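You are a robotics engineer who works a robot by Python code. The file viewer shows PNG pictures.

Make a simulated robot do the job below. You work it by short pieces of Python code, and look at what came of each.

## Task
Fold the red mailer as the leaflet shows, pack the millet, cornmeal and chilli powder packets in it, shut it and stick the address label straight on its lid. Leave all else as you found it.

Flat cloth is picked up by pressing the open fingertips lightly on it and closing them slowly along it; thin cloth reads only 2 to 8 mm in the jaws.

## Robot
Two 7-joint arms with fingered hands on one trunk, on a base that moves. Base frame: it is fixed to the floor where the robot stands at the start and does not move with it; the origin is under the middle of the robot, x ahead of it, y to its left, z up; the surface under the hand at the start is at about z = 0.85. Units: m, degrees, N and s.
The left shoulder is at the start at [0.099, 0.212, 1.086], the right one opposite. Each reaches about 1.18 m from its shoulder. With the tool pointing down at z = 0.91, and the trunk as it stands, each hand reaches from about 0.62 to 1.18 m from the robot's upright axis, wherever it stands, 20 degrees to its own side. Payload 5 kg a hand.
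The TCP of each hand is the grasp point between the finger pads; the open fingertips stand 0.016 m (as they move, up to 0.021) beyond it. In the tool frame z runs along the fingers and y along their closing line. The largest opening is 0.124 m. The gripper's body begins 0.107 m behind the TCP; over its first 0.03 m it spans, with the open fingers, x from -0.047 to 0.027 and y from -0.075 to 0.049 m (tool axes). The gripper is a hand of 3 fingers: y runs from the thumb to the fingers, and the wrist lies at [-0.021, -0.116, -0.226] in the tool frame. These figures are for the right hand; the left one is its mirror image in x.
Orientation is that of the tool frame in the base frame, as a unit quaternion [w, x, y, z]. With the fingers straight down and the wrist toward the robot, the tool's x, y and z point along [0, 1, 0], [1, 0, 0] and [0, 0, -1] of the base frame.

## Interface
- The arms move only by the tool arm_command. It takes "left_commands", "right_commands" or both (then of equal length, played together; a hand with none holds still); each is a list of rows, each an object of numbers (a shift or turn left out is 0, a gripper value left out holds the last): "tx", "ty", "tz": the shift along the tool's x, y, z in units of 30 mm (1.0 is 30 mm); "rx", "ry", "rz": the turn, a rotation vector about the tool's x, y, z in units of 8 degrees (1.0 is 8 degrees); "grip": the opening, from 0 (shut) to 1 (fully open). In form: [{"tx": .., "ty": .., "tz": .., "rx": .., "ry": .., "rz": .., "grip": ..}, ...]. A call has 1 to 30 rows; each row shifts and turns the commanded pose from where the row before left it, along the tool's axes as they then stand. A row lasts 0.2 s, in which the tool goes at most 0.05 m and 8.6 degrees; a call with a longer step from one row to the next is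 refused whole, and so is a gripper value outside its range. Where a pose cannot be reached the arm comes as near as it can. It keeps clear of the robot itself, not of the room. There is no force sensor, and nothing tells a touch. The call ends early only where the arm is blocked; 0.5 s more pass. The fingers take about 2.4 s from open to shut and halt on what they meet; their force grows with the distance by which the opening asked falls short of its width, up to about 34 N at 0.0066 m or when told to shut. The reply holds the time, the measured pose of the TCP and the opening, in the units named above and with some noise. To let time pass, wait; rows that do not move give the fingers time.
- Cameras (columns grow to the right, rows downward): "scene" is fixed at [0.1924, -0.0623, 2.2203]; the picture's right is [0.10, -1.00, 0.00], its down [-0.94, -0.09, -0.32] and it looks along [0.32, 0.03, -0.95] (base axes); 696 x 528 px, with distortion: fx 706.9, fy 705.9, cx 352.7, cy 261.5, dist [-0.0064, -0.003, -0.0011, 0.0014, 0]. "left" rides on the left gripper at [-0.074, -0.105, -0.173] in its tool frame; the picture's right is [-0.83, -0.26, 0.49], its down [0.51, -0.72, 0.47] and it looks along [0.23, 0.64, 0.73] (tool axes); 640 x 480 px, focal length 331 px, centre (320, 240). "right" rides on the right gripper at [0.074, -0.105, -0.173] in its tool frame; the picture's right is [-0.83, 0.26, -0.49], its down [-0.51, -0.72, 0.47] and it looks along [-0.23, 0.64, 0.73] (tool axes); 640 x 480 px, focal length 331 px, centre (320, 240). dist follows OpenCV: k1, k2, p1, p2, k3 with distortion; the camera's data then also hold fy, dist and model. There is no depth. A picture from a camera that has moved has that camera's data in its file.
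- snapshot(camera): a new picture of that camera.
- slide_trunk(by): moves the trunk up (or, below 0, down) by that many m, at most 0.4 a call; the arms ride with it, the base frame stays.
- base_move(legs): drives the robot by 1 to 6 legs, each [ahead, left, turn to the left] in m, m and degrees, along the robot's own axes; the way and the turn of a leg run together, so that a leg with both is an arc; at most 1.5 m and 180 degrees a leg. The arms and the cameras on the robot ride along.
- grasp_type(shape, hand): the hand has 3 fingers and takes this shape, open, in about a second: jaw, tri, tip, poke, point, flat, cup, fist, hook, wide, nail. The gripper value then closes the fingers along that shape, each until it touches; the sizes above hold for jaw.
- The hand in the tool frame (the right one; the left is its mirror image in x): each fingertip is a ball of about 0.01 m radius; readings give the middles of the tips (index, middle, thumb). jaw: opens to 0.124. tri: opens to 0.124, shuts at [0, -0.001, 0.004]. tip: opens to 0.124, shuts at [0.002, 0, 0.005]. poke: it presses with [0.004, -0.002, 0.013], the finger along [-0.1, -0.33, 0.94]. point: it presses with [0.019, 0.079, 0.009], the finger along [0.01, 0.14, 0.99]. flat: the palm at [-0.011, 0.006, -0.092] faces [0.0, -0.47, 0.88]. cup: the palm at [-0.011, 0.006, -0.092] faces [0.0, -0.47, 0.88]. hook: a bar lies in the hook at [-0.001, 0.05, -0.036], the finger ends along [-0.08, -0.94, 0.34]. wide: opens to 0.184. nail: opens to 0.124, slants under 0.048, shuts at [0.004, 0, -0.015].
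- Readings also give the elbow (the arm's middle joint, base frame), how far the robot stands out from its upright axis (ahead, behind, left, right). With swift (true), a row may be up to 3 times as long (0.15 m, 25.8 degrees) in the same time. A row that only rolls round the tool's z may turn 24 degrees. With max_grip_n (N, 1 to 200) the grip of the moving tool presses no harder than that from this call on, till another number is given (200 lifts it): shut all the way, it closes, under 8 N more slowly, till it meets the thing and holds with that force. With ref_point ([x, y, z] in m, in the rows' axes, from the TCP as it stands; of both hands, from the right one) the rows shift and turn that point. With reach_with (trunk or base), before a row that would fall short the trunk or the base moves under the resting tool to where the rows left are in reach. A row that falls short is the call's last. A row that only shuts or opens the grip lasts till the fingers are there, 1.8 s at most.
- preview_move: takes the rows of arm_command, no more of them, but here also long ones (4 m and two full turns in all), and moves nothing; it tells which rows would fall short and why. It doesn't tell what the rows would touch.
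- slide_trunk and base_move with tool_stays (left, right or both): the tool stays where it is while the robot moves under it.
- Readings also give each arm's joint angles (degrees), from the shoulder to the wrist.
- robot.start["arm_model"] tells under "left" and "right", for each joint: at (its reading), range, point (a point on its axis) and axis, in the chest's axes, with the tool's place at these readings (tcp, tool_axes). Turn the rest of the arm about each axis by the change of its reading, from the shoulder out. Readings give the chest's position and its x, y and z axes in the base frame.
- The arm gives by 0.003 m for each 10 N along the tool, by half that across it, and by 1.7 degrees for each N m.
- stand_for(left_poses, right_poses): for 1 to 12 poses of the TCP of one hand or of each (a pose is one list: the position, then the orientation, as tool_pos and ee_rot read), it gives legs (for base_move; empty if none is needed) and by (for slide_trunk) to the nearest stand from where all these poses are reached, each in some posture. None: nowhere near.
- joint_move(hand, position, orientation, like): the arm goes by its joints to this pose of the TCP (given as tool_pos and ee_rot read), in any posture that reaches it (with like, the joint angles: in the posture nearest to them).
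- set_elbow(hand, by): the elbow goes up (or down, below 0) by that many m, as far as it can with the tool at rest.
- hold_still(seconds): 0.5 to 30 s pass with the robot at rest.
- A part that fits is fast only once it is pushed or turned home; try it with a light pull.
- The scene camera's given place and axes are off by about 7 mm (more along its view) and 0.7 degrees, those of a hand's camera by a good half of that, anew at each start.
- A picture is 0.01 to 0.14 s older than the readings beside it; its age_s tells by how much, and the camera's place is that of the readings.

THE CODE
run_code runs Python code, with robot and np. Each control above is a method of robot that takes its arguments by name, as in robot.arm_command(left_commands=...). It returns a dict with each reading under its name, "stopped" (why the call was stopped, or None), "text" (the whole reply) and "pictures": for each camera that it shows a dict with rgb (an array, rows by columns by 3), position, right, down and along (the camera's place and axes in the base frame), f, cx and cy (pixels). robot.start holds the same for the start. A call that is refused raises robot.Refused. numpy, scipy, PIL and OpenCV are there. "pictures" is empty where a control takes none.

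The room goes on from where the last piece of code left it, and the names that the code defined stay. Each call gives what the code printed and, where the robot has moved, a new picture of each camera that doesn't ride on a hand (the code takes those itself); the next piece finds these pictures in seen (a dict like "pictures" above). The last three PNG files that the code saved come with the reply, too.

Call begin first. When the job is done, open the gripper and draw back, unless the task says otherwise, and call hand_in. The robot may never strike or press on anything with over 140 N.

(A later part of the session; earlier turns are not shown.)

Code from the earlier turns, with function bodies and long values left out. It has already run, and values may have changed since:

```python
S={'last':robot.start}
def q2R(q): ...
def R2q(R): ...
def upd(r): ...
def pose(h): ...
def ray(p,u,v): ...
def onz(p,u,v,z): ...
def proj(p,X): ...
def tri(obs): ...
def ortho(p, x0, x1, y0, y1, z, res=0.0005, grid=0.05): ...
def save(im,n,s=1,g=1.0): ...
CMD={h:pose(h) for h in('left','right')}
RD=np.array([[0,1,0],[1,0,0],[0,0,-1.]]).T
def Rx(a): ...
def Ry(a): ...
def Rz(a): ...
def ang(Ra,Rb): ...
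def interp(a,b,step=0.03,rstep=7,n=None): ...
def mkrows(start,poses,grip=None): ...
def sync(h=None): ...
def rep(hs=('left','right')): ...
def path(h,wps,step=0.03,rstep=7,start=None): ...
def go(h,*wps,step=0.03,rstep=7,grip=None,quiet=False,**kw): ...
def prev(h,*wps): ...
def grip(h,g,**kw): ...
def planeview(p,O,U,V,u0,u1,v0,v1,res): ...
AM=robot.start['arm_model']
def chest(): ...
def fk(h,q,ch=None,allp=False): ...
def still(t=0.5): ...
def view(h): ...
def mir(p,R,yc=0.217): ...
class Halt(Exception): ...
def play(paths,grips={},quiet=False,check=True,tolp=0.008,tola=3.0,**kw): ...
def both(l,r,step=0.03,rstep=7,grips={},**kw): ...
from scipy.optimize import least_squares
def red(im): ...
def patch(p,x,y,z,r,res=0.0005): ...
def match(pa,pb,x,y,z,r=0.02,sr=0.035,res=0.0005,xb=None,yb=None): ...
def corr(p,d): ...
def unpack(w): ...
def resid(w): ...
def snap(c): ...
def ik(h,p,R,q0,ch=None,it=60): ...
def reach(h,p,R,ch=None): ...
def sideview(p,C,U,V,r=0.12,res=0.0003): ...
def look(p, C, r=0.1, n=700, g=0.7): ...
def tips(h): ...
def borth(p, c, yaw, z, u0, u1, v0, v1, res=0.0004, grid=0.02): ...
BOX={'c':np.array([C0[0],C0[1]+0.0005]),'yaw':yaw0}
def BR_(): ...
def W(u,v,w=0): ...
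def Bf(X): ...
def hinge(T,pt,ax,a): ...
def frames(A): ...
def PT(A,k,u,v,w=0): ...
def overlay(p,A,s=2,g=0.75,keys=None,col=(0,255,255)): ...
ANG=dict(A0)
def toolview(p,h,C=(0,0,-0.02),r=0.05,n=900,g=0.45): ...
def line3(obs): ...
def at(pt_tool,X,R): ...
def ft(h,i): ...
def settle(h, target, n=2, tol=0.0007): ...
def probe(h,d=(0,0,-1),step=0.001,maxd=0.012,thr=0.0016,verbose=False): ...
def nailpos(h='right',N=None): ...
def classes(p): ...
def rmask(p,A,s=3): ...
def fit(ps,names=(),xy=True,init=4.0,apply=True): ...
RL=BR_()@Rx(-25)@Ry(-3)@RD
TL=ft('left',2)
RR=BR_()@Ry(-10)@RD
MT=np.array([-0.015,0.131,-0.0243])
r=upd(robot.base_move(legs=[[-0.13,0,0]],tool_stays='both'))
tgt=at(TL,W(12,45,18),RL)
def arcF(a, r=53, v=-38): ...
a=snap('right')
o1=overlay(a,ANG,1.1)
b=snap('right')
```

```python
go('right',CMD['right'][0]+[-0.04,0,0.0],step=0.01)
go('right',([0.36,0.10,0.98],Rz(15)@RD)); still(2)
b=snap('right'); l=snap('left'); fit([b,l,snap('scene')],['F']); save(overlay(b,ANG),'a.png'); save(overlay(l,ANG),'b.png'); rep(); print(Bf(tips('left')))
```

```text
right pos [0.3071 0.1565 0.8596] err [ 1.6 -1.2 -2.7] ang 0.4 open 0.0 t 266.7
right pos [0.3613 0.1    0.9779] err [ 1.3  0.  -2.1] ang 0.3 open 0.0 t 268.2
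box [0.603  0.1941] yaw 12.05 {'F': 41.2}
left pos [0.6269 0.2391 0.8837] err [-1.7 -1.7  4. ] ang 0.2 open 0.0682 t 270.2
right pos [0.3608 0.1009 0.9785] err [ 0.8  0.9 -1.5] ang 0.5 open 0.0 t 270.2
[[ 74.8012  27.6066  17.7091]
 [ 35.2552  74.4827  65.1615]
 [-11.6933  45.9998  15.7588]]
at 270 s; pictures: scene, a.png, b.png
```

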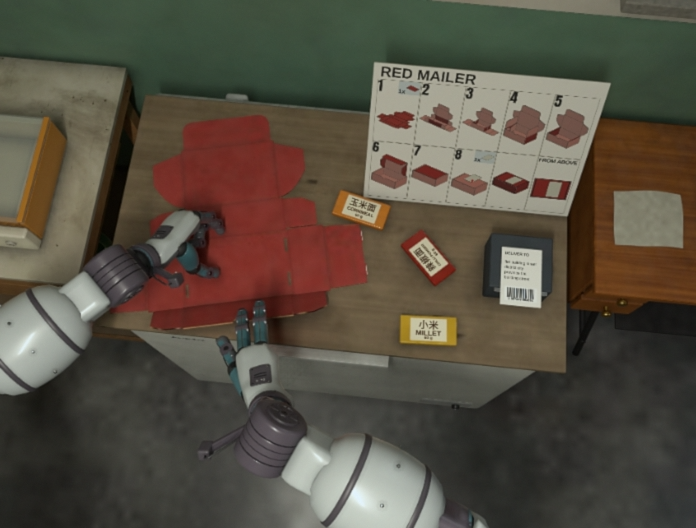

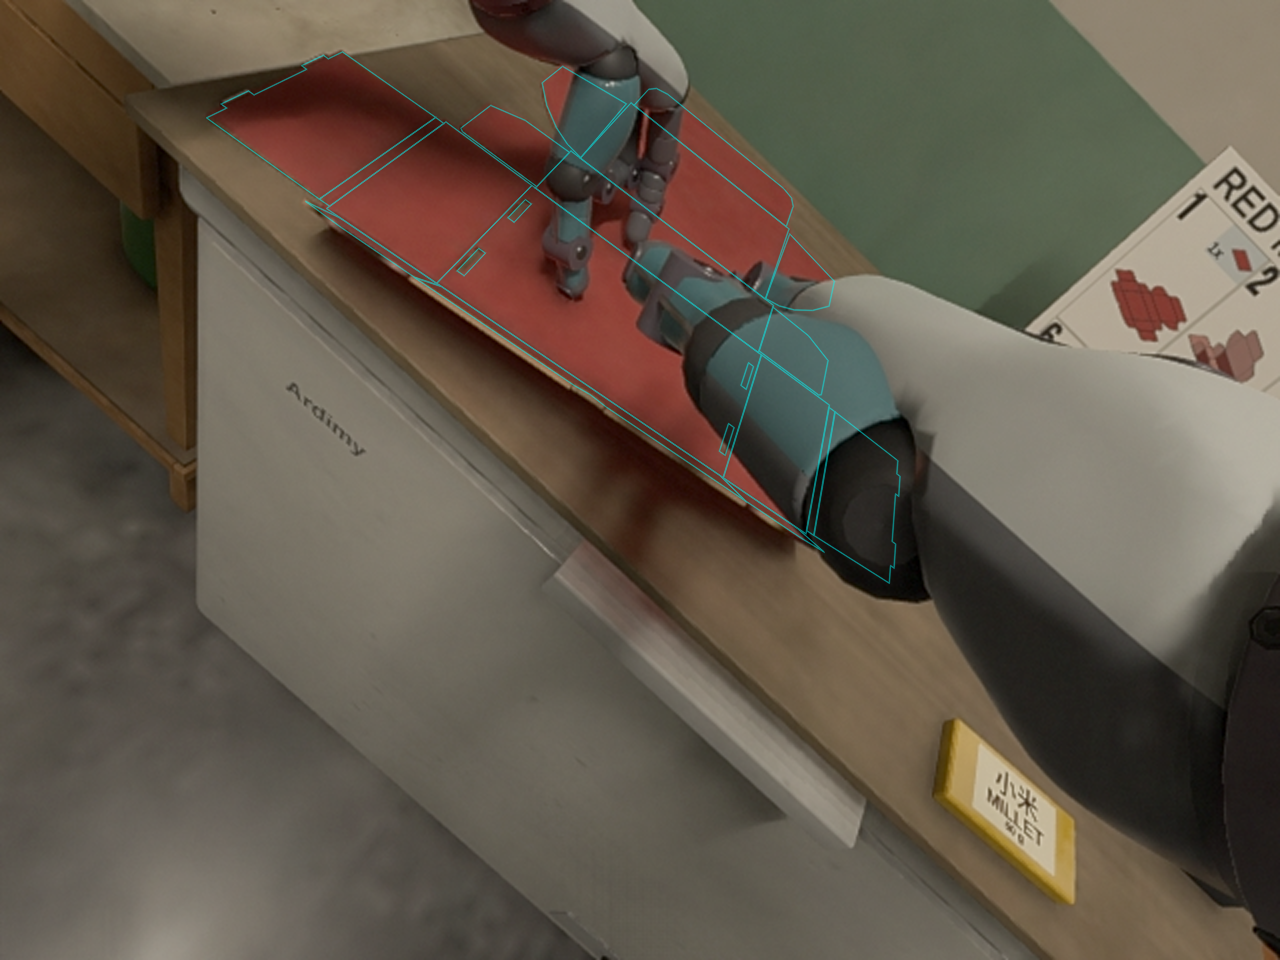

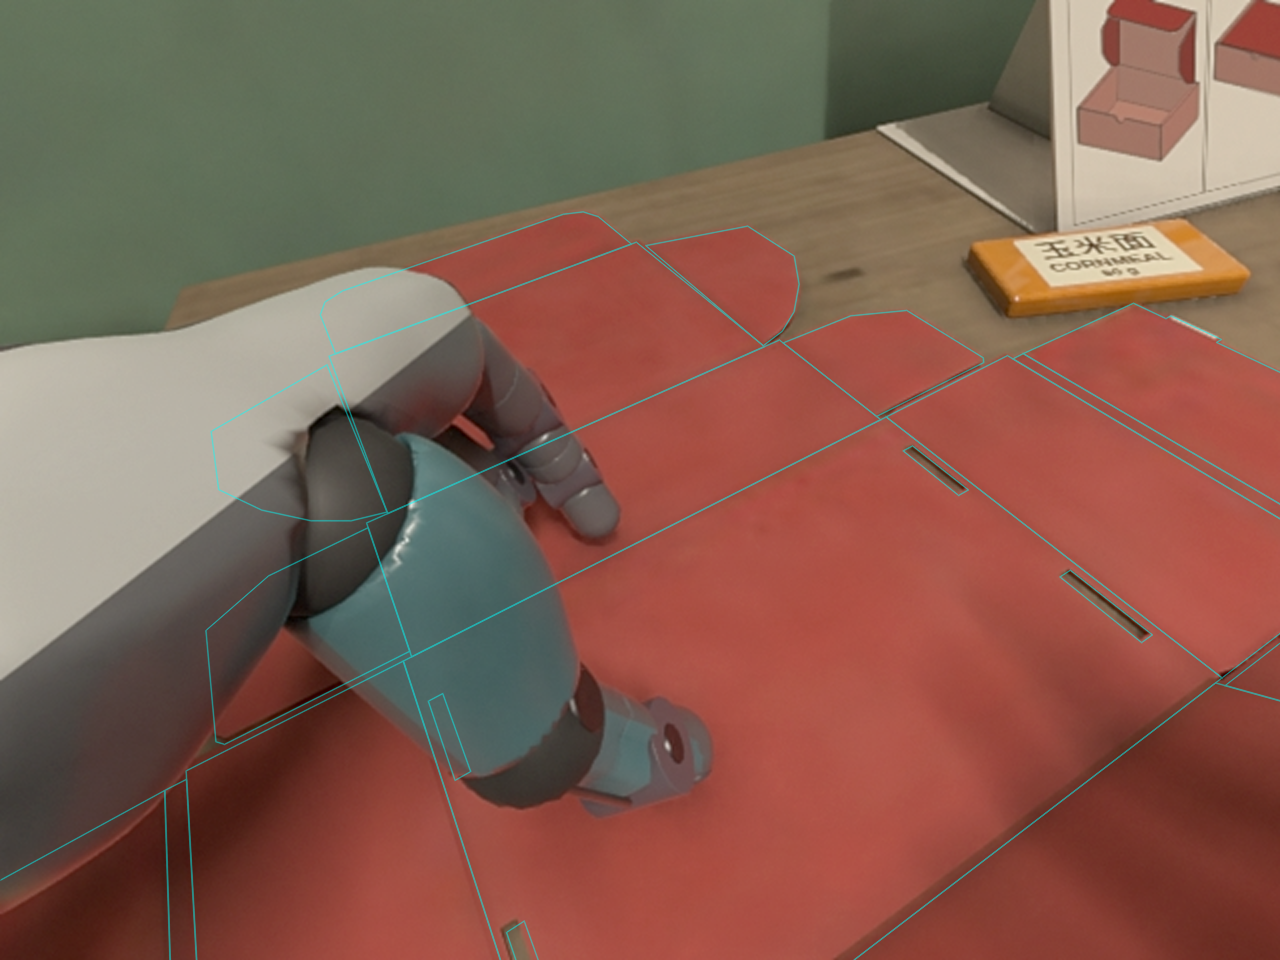

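```python
go('left',CMD['left'][0]+[0,0,0.03]); still(); sync()
RL=BR_()@Rx(-15)@Ry(0)@RD; TL=ft('left',2)
tgt=at(TL,W(15,0,22),RL); go('left',(tgt[0]+[0,0,0.015],RL),tgt); settle('left',tgt)
def press(h,lagmax,step=0.002,maxd=0.03):
    p0=pose(h)[0]; c0=CMD[h][0].copy(); out=[]
    for k in range(1,int(maxd/step)+1):
        go(h,c0+[0,0,-step*k],quiet=True,tolp=0.02,tola=6)
        lag=step*k-(p0-pose(h)[0])[2]; out.append(float(round(lag*1000,1)))
        if lag>lagmax: break
    print(h,'lags',out,'ang %.1f'%ang(pose(h)[1],CMD[h][1]),'tips',Bf(tips(h)).round(1).tolist())
press('left',0.0075)
RR=BR_()@Ry(-8)@RD
go('right',at(MT,W(-160,-15,90),RR),at(MT,W(-150,-15,25),RR)); settle('right',CMD['right'])
go('right',*[at(MT,arcF(a,52,-15),RR) for a in range(40,81,8)],step=0.005); still()
ANG['F']=80; a=snap('right'); fit([a,snap('left'),snap('scene')],['F']); save(overlay(a,ANG),'a.png')
```

```text
left pos [0.6259 0.2394 0.9096] err [-2.7 -1.4 -0.1] ang 0.2 open 0.0675 t 271.2
left pos [0.6603 0.2094 0.8925] err [-1.6  2.3  3. ] ang 0.3 open 0.0673 t 273.0
left lags [-0.4, -0.6, -0.5, -1.5, 0.9, 2.2, 4.2, 7.7] ang 0.2 tips [[106.4, -0.3, 12.9], [57.8, 27.5, 68.7], [16.8, -0.2, 14.9]]
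right pos [0.3312 0.1325 0.8478] err [-1.5 -3.9  1.1] ang 0.3 open 0.0 t 282.4
right pos [0.391  0.1511 0.8706] err [-1.2  2.   0.6] ang 0.6 open 0.0 t 288.1
box [0.6055 0.1956] yaw 11.75 {'F': 71.0}
at 289 s; pictures: scene, a.png
```

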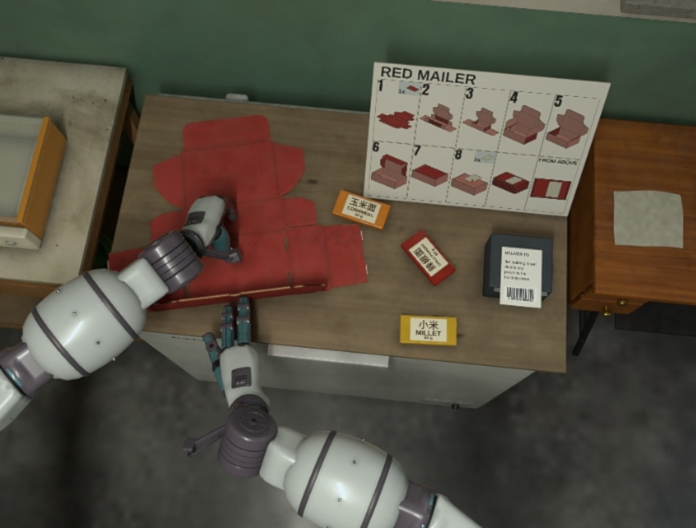

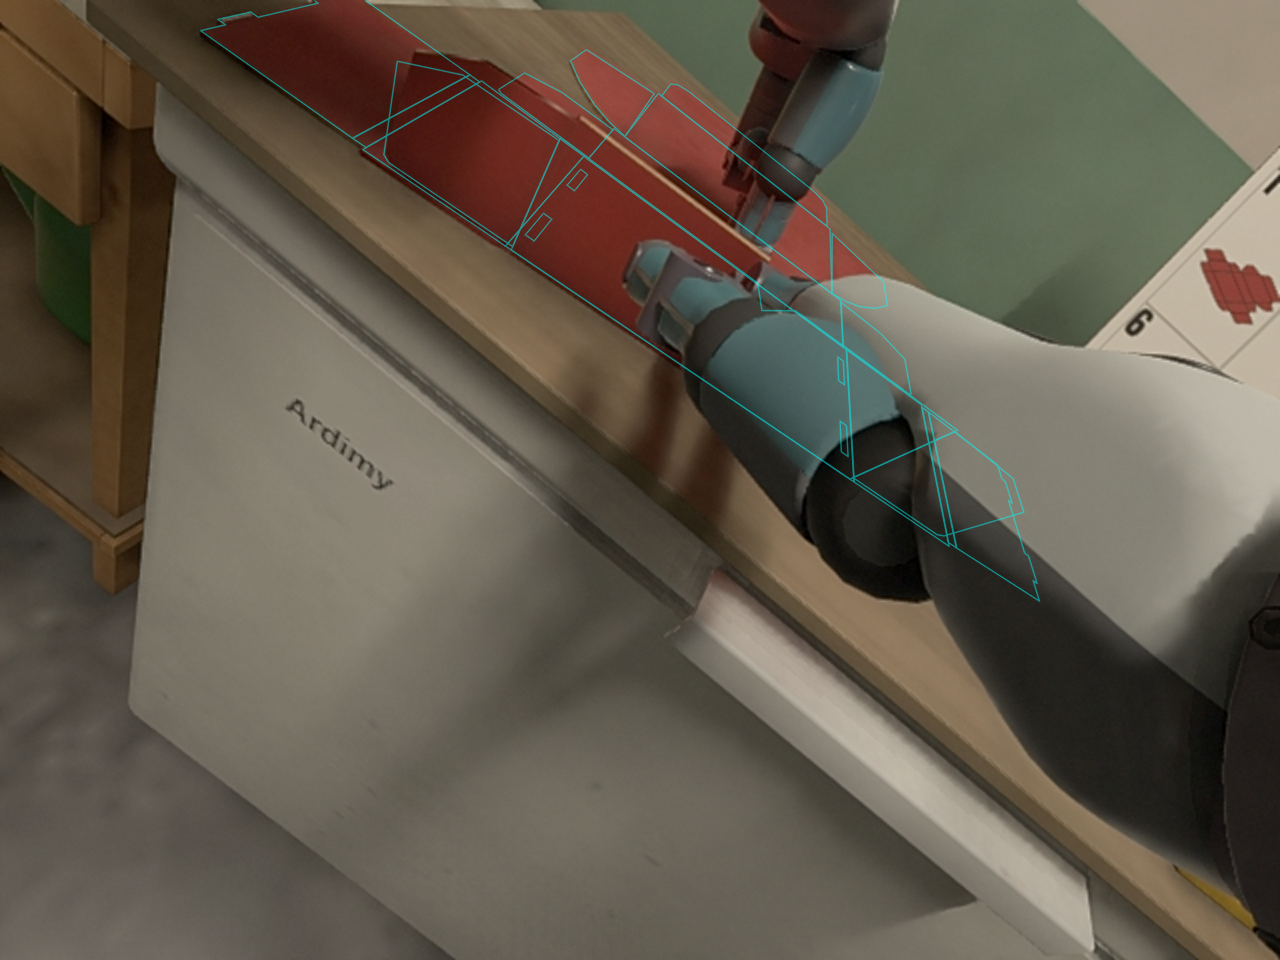

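```python
def solve(obs,names,xy=False,show=True):
    c0=BOX['c'].copy(); y0=BOX['yaw']
    def setp(x):
        for j,n in enumerate(names): ANG[n]=x[j]
        if xy: BOX['c']=c0+x[-3:-1]/1000; BOX['yaw']=y0+x[-1]
    def f(x):
        setp(x); return np.concatenate([proj(p,PT(ANG,k,*uv))[0]-np.array(px) for p,k,uv,px in obs])
    s=least_squares(f,np.array([float(ANG[n]) for n in names]+([0,0,0] if xy else [])),diff_step=None,x_scale=1.0); r=f(s.x)
    if show: print({n:round(float(ANG[n]),1) for n in names},BOX['c'],'%.1f'%BOX['yaw'],'res',r.round(1))
solve([(a,'F',(-139.5,104.5),(291,59))],['F'])
go('right',*[at(MT,arcF(a_,52,-15),RR) for a_ in (86,92,98,105)],step=0.005); still()
a=snap('right'); ANG['F']=105; o1=overlay(a,ANG,1.4)
go('right',at(MT,W(-125,-15,52),RR),step=0.006); still(2)
b=snap('right'); ANG['F']=75; save(np.hstack([o1[:450,:750],overlay(b,ANG,1.4)[:450,:750]]),'a.png'); rep()
```

```text
{'F': 87.8} [0.6055 0.1956] 11.7 res [-2.  -1.9]
right pos [0.4163 0.1565 0.8754] err [-0.   1.   1.8] ang 0.5 open 0.0 t 290.6
right pos [0.3611 0.1459 0.8747] err [1.6 2.2 1. ] ang 0.4 open 0.0 t 293.5
left pos [0.6626 0.2088 0.881 ] err [0.7 1.7 7.5] ang 0.2 open 0.0689 t 295.5
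right pos [0.3612 0.1459 0.8745] err [1.7 2.2 0.8] ang 0.3 open 0.0 t 295.5
at 296 s; pictures: scene, a.png
```

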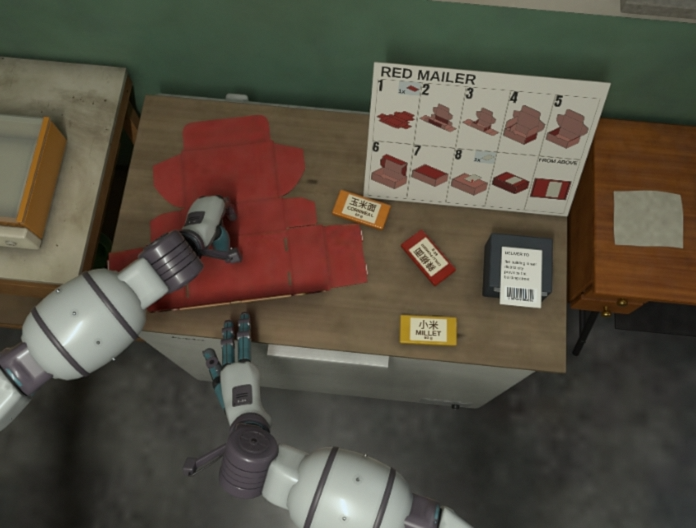

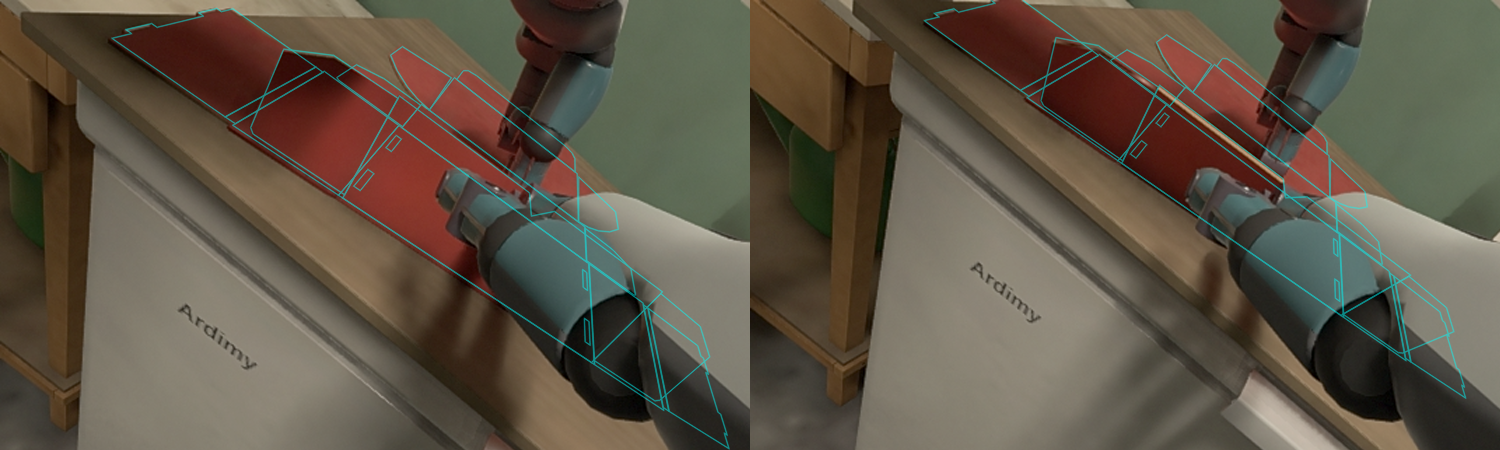

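```python
go('right',*[at(MT,arcF(a_,52,-15),RR) for a_ in (80,95,105,111,116)],step=0.006); still()
go('right',at(MT,W(-120,-15,55),RR),step=0.008)
go('right',([0.40,0.02,0.98],Rz(35)@RD)); still(1)
ANG['F']=87
b=snap('right'); l=snap('left'); fit([b,l,snap('scene')],['F'],init=2); save(overlay(b,ANG),'a.png'); save(overlay(l,ANG),'b.png')
```

```text
right pos [0.4264 0.1596 0.8723] err [0.5 2.  0.2] ang 0.4 open 0.0 t 298.8
right pos [0.3655 0.1465 0.8768] err [1.1 1.7 0.1] ang 0.4 open 0.0 t 301.4
right pos [0.3995 0.0219 0.9791] err [-0.5  1.9 -0.9] ang 0.3 open 0.0 t 303.7
box [0.603  0.1938] yaw 12.05 {'F': 87.0}
at 305 s; pictures: scene, a.png, b.png
```

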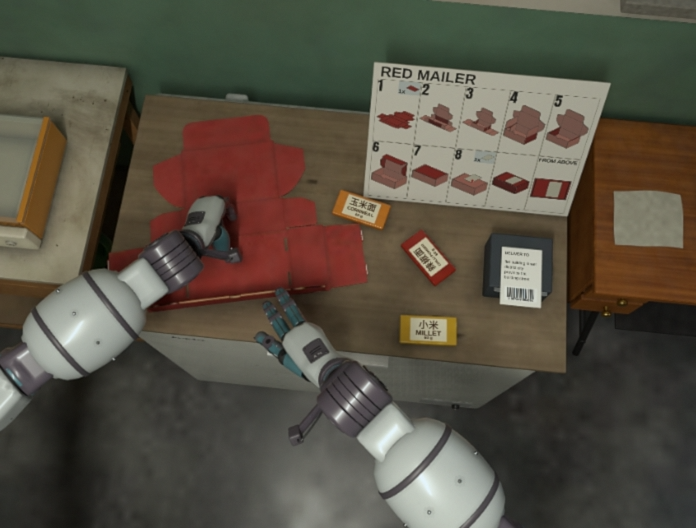

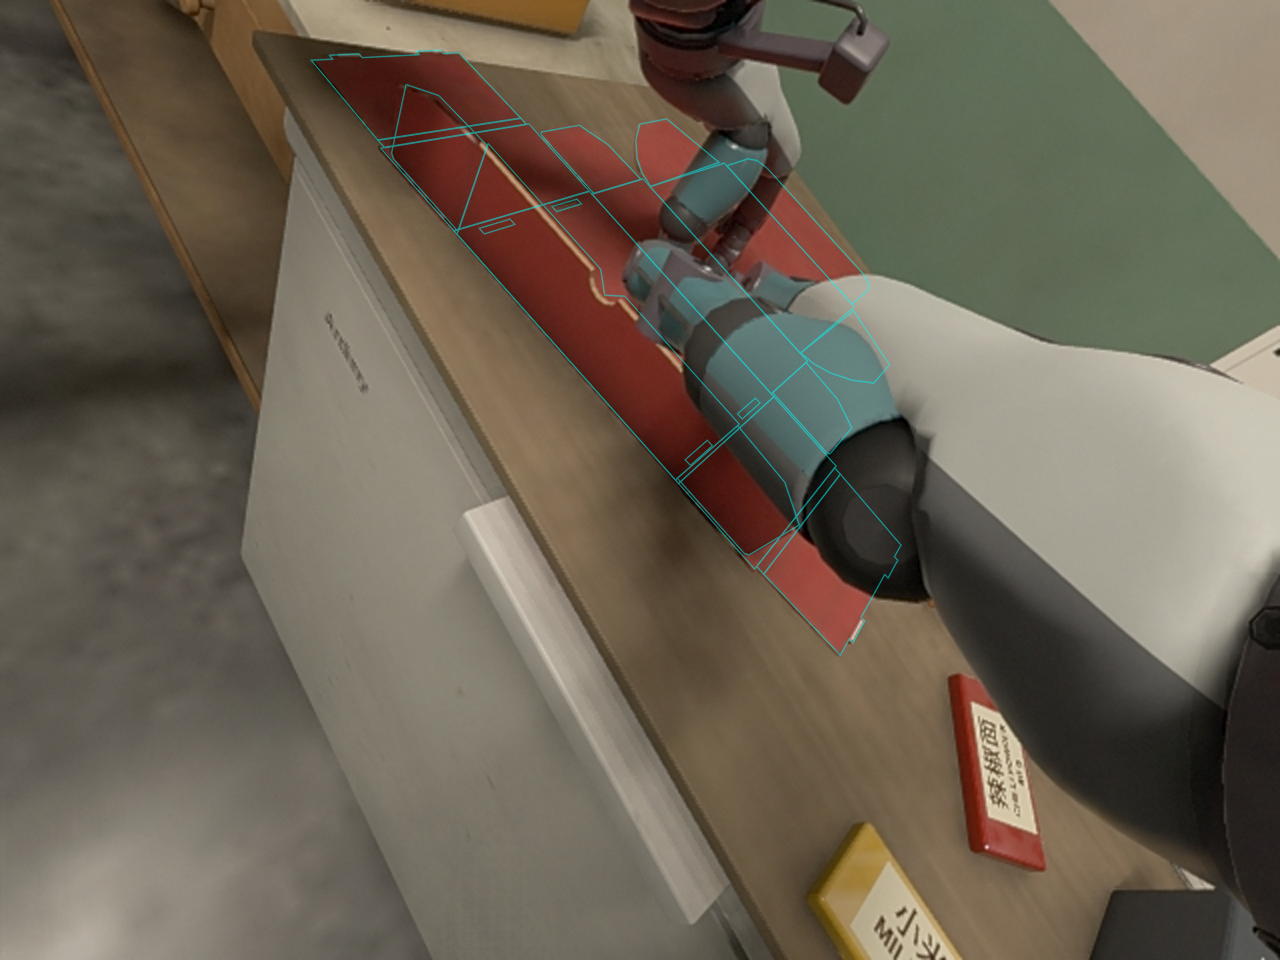

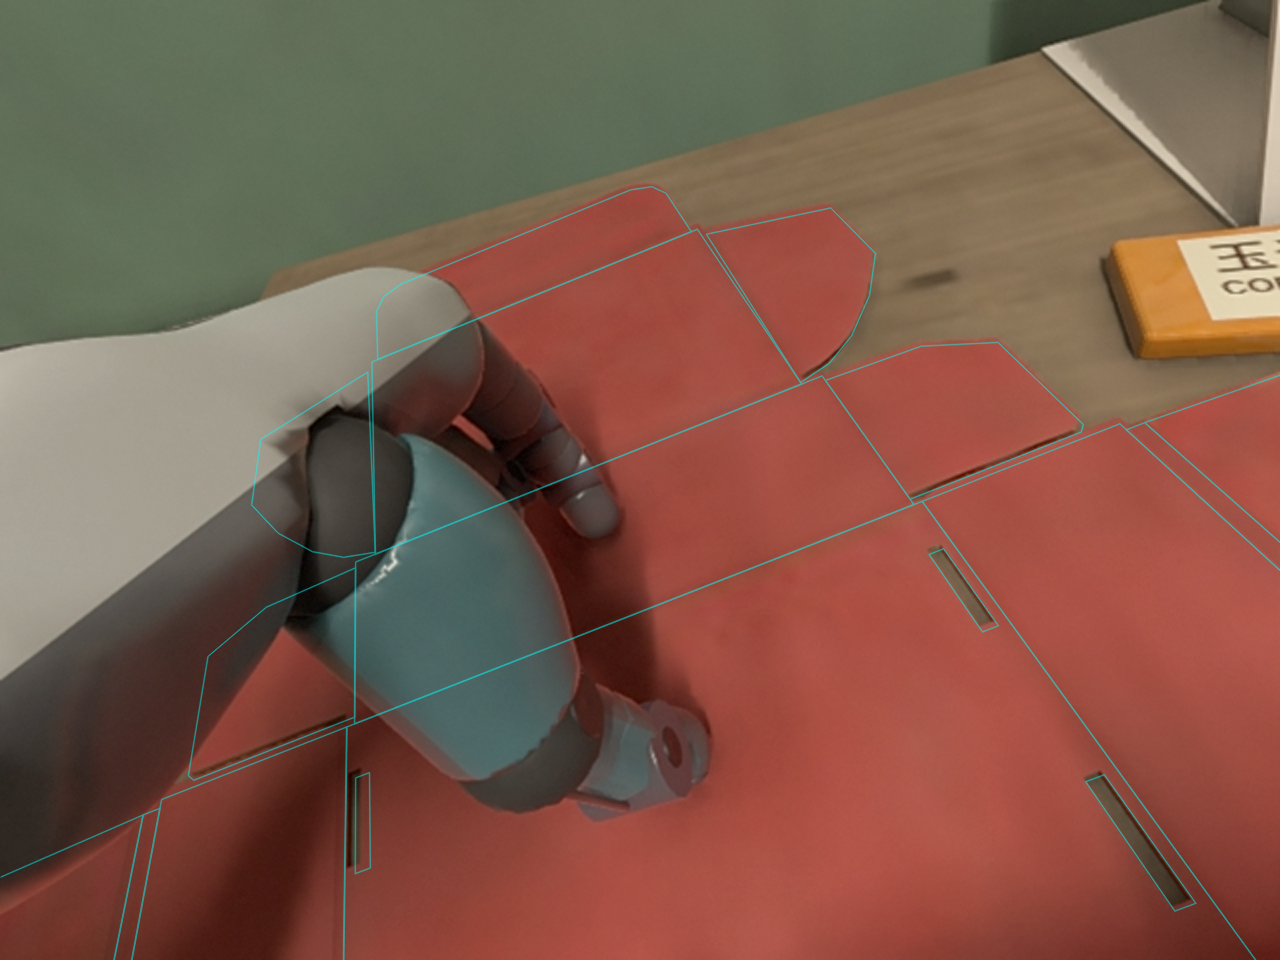

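```python
ANG['F']=84
go('left',CMD['left'][0]+[0,0,0.02],tolp=0.02); go('left',CMD['left'][0]+[0,0.02,0.10]); still(); sync()
cp,cR=chest()
def scan(h,p,Rf,vals,ch=None):
    q0=np.array(S['last'][h+'_joint angles'],float); out={}
    for seq in([v for v in vals if v>=0],[v for v in vals[::-1] if v<=0]):
        q=q0.copy()
        for v in seq:
            q,e,m=ik(h,np.array(p,float),Rf(v),q,ch,it=40); out[v]=('%3d'%m if e<0.002 else '  x')
    return ' '.join(out[v] for v in vals)
vals=list(range(-120,121,15)); print(' '*24,' '.join('%3d'%v for v in vals))
for dx in(0,0.15):
  ch=(cp+[dx,0,0],cR)
  for pit in (15,0,-20,-45,-70):
    print('dx %.2f left pitch %3d  '%(dx,pit),scan('left',[0.62,0.28,0.92],lambda y:Rz(y)@Ry(pit)@RD,vals,ch))
  for roll in(-30,-60,-85):
    print('dx %.2f left roll  %3d  '%(dx,roll),scan('left',[0.62,0.28,0.92],lambda y:Rz(y)@Rx(roll)@RD,vals,ch))
```

```text
left pos [0.662  0.2083 0.8916] err [ 0.1  1.2 -1.9] ang 0.1 open 0.0684 t 305.6
left pos [0.6625 0.2287 0.9936] err [0.6 1.6 0.1] ang 0.1 open 0.0685 t 306.8
                         -120 -105 -90 -75 -60 -45 -30 -15   0  15  30  45  60  75  90 105 120
dx 0.00 left pitch  15     x   x  18  27  31  34  36  36  36  31  26  21  17  13   9   6   3
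dx 0.00 left pitch   0     x   x  24  33  41  46  48  45  40  34  26  19  13   8   4   x   x
dx 0.00 left pitch -20     x   x  25  43  52  55  52  48  42  36  22  12   5   1   x   x   x
dx 0.00 left pitch -45     x   x  18  47  42  44  52  48  47  35  20  10   6   3   x   x   x
dx 0.00 left pitch -70     x   x   x   x   x   x  43  50  49  38  29  24  16   5   x   x   x
dx 0.00 left roll  -30     x   x   x   x   x  32  47  52  48  50  45  33  21  11   2   x   x
dx 0.00 left roll  -60     x   x   x   x   x   x  33  51  61  58  51  48  36  27  18   9   4
dx 0.00 left roll  -85     x   x   x   x   x   x  12  42  48  61  46  30  20  17  15  12   7
dx 0.15 left pitch  15    20  24  27  31  33  34  34  33  32  25  21  17  15  12  11  10   1
dx 0.15 left pitch   0    17  25  32  39  45  47  45  41  37  26  18  13  10   7   5   4   2
dx 0.15 left pitch -20    12  25  39  55  47  39  34  31  30  22  10   3   2   1   x   x   x
dx 0.15 left pitch -45    14  36  49  43  40  34  27  23  23  18  20  17   9   3   x   x   x
dx 0.15 left pitch -70     x   x   x   x   x   8  30  26  26  27  28  25  16   9   0   x   x
dx 0.15 left roll  -30     x   1  11  21  32  44  54  46  39  35  32  21   9   1   0   x   x
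dx 0.15 left roll  -60     x   x   x   2  17  34  48  51  40  32  26  23  22  18  12   6   1
dx 0.15 left roll  -85     x   x   x   x   8  25  44  49  44  26   6   0  12  28  19  12   6
at 307 s; pictures: scene
```

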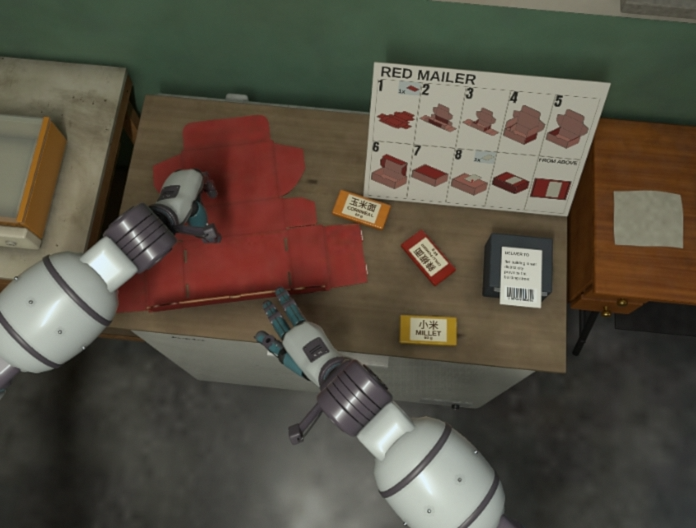

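```python
print(S['last']['left_joint angles'],S['last']['right_joint angles'])
rng=np.random.default_rng(0); lo,hi=np.array(AM['right']['range']).T
sols=[]
for k in range(25):
    q,e,m=ik('right',np.array([0.55,0.1,0.95]),RD,rng.uniform(lo,hi)*0.8,None,it=80)
    if e<0.001: sols.append(q.round(0)); print(q.round(0),round(m),fk('right',q,allp=True)[2][3])
```

```text
[137.4, 20.1, -95.0, 62.5, 74.8, -62.4, 65.4] [133.9, 56.2, -85.0, 106.5, -93.0, 63.9, -162.9]
[ 125.   34.  -78.   87. -120.   79. -128.] 36 [ 0.1395 -0.2399  1.0854]
[-38. 146.  78.  87.  72. -65.  58.] 1 [ 0.1263 -0.24    1.1874]
[ 127.   35.  -79.   87. -119.   78. -128.] 37 [ 0.1386 -0.2411  1.093 ]
[ 140.   35. -100.   87. -109.   67. -122.] 30 [ 0.1277 -0.2416  1.1776]
[-33. 147.  69.  87.  76. -60.  60.] 0 [ 0.1208 -0.2312  1.223 ]
[-33. 147.  69.  87.  77. -60.  60.] 0 [ 0.1207 -0.2308  1.224 ]
[ 140.   35.  -99.   87. -109.   67. -123.] 30 [ 0.1282 -0.2419  1.1748]
[101.  19. -35.  87.  31. -99.  32.] 16 [ 0.1514 -0.1385  0.9125]
[134.  35. -91.  87.  67. -71.  56.] 36 [ 0.1328 -0.2444  1.1414]
[  92.   -8.   -1.   87.   -7. -106.    1.] 9 [0.1386 0.0683 0.8456]
[  92.   -9.   -0.   87.   -8. -106.    0.] 9 [0.1382 0.0723 0.8459]
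[-33. 147.  69.  87.  76. -60.  60.] 0 [ 0.1208 -0.2312  1.223 ]
[  98.   15.  -29.   87.   25. -102.   27.] 13 [ 0.151  -0.1067  0.8895]
[118.  32. -66.  87.  53. -84.  48.] 31 [ 0.1443 -0.2269  1.0379]
at 307 s; pictures: none, as the robot has not moved
```

```python
go('left',([0.55,0.45,1.05],RD))
go('right',([0.38,-0.05,1.10],Rz(10)@RD),([0.36,-0.15,1.22],RD))
r=upd(robot.grasp_type(shape='jaw',hand='right'))
q,e,m=ik('right',np.array([0.36,-0.15,1.22]),RD,[134,35,-91,87,67,-71,56]); print(q,e,m)
r=upd(robot.joint_move(hand='right',position=[0.36,-0.15,1.22],orientation=R2q(RD),like=[float(x) for x in q])); print(r['text']); sync()
```

```text
left pos [0.5513 0.4489 1.0511] err [ 1.3 -1.1  1.1] ang 0.2 open 0.0684 t 309.8
right pos [ 0.3588 -0.1506  1.2247] err [-1.2 -0.6  4.7] ang 0.6 open 0.0 t 313.0
[144.6975  60.3452 -67.9325  98.3729  82.0633 -96.7291  35.3526] 7.621839915534179e-05 18.27085844939478
time: 320.1
left_tool_pos: [0.5507, 0.4492, 1.0497]
left_ee_rot: [0.002, 0.707, 0.707, 0.0]
left_opening: 0.0684
left_shape: tip
left_fingertips: [[-0.0006, 0.0444, 0.005], [0.0125, -0.0037, -0.0562], [0.0004, -0.0455, 0.0038]]
left_joint angles: [145.1, 43.9, -95.9, 84.4, 78.0, -70.7, 43.9]
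left_elbow: [0.083, 0.7292, 1.2016]
right_tool_pos: [0.3597, -0.1493, 1.2198]
right_ee_rot: [-0.002, 0.708, 0.706, 0.001]
right_opening: 0.1157
right_shape: jaw
right_fingertips: [[0.0087, 0.0719, 0.0045], [-0.0164, 0.0715, 0.0039], [-0.0001, -0.072, 0.0014]]
right_joint angles: [152.4, 61.7, -78.8, 98.6, 85.6, -92.2, 36.0]
right_elbow: [-0.0497, -0.4015, 1.2043]
trunk travel left (down, up): [-0.273, 0.291]
robot x, y, heading: [-0.3733, 0.2188, -0.5]
stands out: [0.989, 0.297, 0.602, 0.701]
chest position: [-0.2868, 0.218, 1.097]
chest axes: [[0.8069, -0.008, -0.5906], [0.0099, 1.0, 0.0001], [0.5906, -0.0059, 0.807]]
at 320 s; pictures: scene
```

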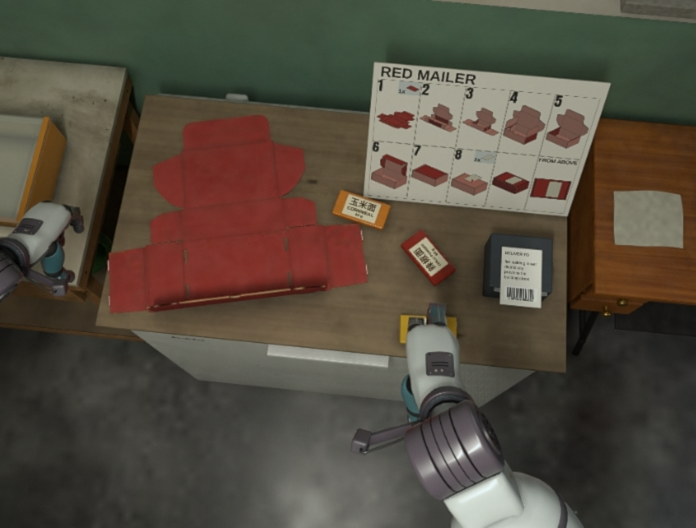

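```python
fit([snap('scene'),snap('left')],[],init=1)
def FW(r,v,a=None):
    a=ANG['F'] if a is None else a; return W(-70-r*np.cos(np.radians(a)),v,r*np.sin(np.radians(a)))
PIN=np.array([-0.002,0,0.004])
grip('right',0.3)
RR=BR_()@Ry(-6)@RD
go('right',at(PIN,FW(120,-32),RR)); tgt=at(PIN,FW(90,-32),RR); go('right',tgt); settle('right',tgt)
go('right',at(PIN,FW(50,-32),RR),step=0.008); still()
print(Bf(tips('right')))
grip('right',0.0,max_grip_n=20); still(); print(S['last']['right_opening'],Bf(tips('right')))
r=upd(robot.grasp_type(shape='jaw',hand='left'))
save(overlay(snap('right'),ANG),'a.png')
```

```text
box [0.6035 0.1943] yaw 12.05 {}
right opening 0.039 [[0.0088, 0.0279, 0.005], [-0.0153, 0.0279, 0.0047], [-0.0002, -0.0285, 0.0029]]
right pos [0.5314 0.1492 0.9865] err [ 2.8  1.5 -0.8] ang 0.3 open 0.0364 t 328.3
right pos [0.5327 0.1453 0.9586] err [ 1.  -3.   1.1] ang 0.4 open 0.0364 t 329.6
right pos [0.5341 0.1495 0.917 ] err [-1.7  0.3 -0.7] ang 0.4 open 0.0364 t 333.4
[[ -48.9404  -20.4342   50.8497]
 [ -48.4556  -44.1322   51.2993]
 [-106.3146  -29.2023   45.7734]]
right opening 0.0024 [[0.0082, 0.007, 0.0042], [-0.0151, 0.0068, 0.0039], [-0.0003, -0.011, 0.0029]]
0.002 [[-70.5661 -20.1401  49.6734]
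 [-70.0099 -44.4385  49.7995]
 [-88.4475 -28.2837  49.6706]]
at 338 s; pictures: scene, a.png
```

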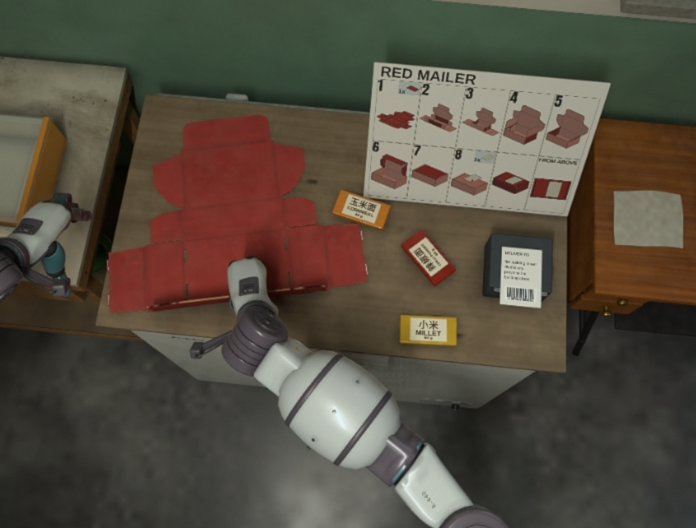

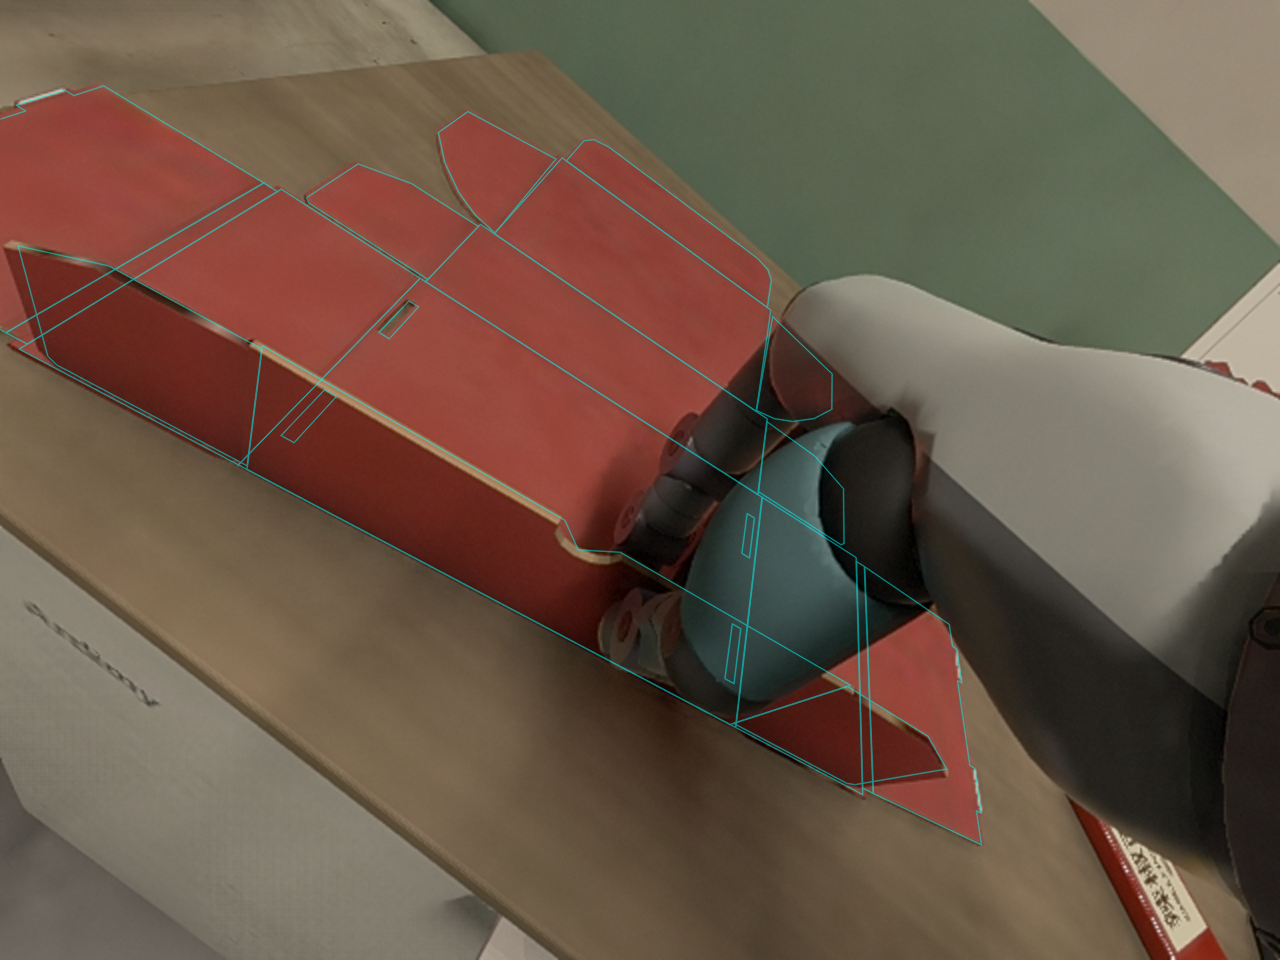

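```python
sync('left'); print(S['last']['left_fingertips'])
RL=BR_()@Ry(20)@Rx(-68)@RD; FL=np.array([0.003,0.071,0.004])
print(RL)
for q_ in[(190,235,55),(190,65,50),(80,65,130),(20,65,120)]:
    t=at(FL,W(*q_),RL); print(reach('left',*t),'wrist',t[0]+RL@[0.021,-0.116,-0.226],'thumb',Bf(t[0]+RL@[0,-0.072,0]).round())
go('left',at(FL,W(150,270,150),RL),at(FL,W(190,240,70),RL))
R0=CMD['right'][1]
def tipto(a): return at(PIN,FW(50,-32,a),BR_()@Ry(-6-(84-a)*0.8)@RD)
go('right',*[tipto(a) for a in range(80,55,-4)],step=0.004,rstep=4); still()
save(snap('left'),'a.png',1.5,0.7); save(snap('right'),'b.png',1.5,0.7)
```

```text
[[-0.0074, 0.0663, 0.0052], [0.014, 0.0624, 0.0055], [-0.0001, -0.0713, 0.0025]]
[[-0.3883  0.919   0.0682]
 [ 0.3002  0.1961 -0.9335]
 [-0.8713 -0.342  -0.352 ]]
(array([111.,  40., -62.,  57., 109., -49.,  48.]), np.float64(0.0001), np.float64(54.5)) wrist [0.5457 0.6472 1.0482] thumb [ 57. 238. 108.]
(array([113.,  28., -66.,  54., 100., -42.,  59.]), np.float64(0.0001), np.float64(50.9)) wrist [0.5812 0.481  1.0432] thumb [ 57.  68. 103.]
(array([118.,  40., -73.,  82.,  90., -41.,  85.]), np.float64(0.0001), np.float64(51.8)) wrist [0.4736 0.458  1.1232] thumb [-53.  68. 183.]
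(array([118.,  45., -75.,  93.,  83., -39.,  96.]), np.float64(0.0), np.float64(50.8)) wrist [0.415  0.4455 1.1132] thumb [-113.   68.  173.]
left pos [0.6741 0.4572 0.9602] err [-0.8 -0.4 -2.1] ang 0.4 open 0.1234 t 341.5
right pos [0.5119 0.1436 0.9114] err [-0.2 -0.5  2.4] ang 0.4 open 0.002 t 343.4
at 344 s; pictures: scene, a.png, b.png
```

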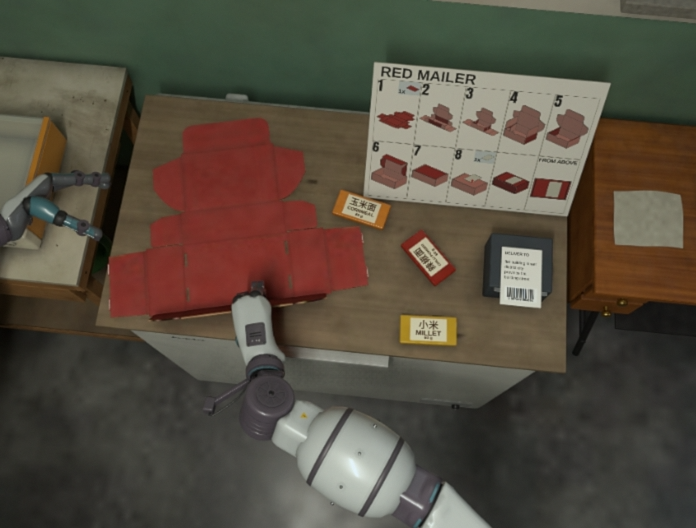

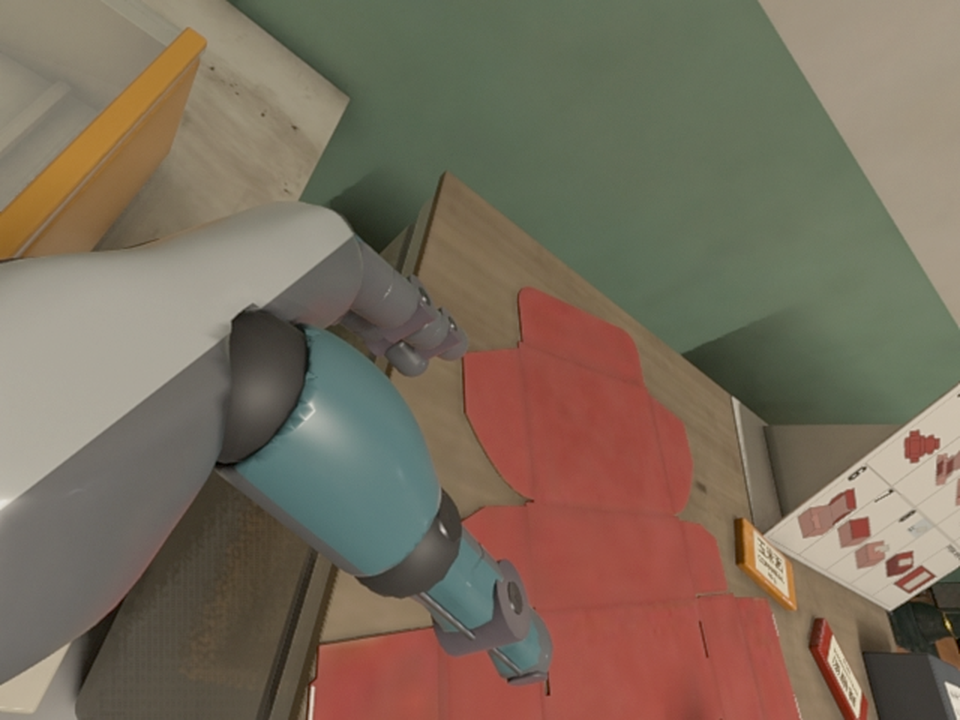

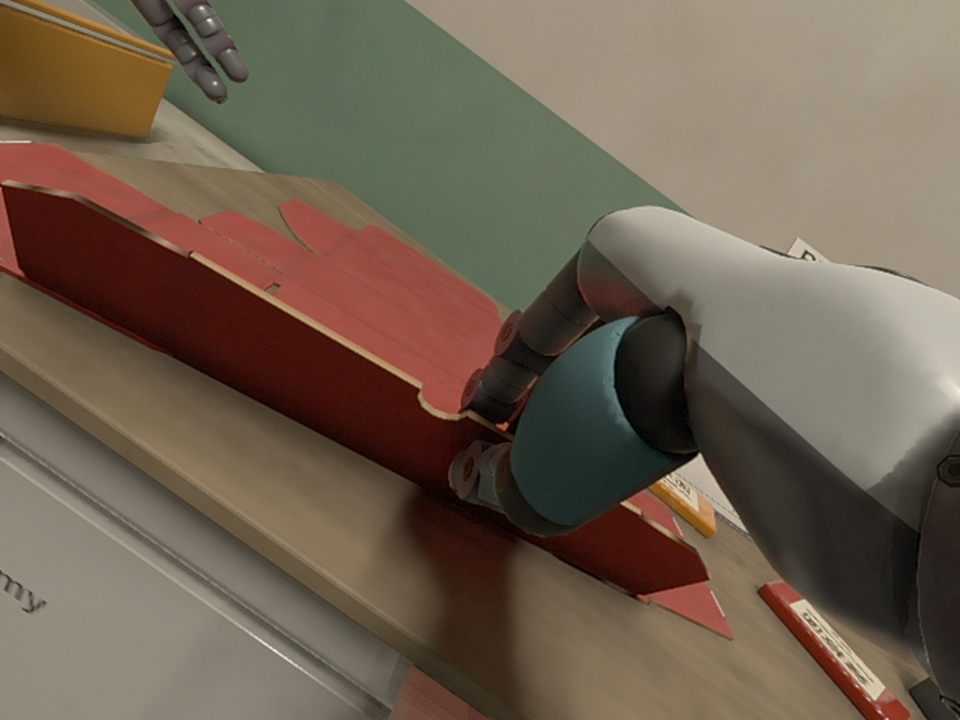

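```python
_fr=frames
def frames(A):
    T=_fr(A); P_=hinge(np.eye(4),[-70,0,0],[0,-1,0],A.get('P',0))
    return {k:P_@v for k,v in T.items()}
ANG['P']=0; ANG['F']=60
l=snap('left'); r_=snap('right'); sc=snap('scene')
BOX['c']=BOX['c']+[-0.005,0]
fit([l,r_,sc],['P','B','L','F','Sl','Sr'],init=2)
save(overlay(l,ANG),'a.png'); save(overlay(r_,ANG),'b.png')
```

```text
box [0.5955 0.1933] yaw 12.20 {'P': 0.0, 'B': 0.2, 'L': 0.5, 'F': 66.0, 'Sl': 0.8, 'Sr': 0.2}
at 344 s; pictures: a.png, b.png
```

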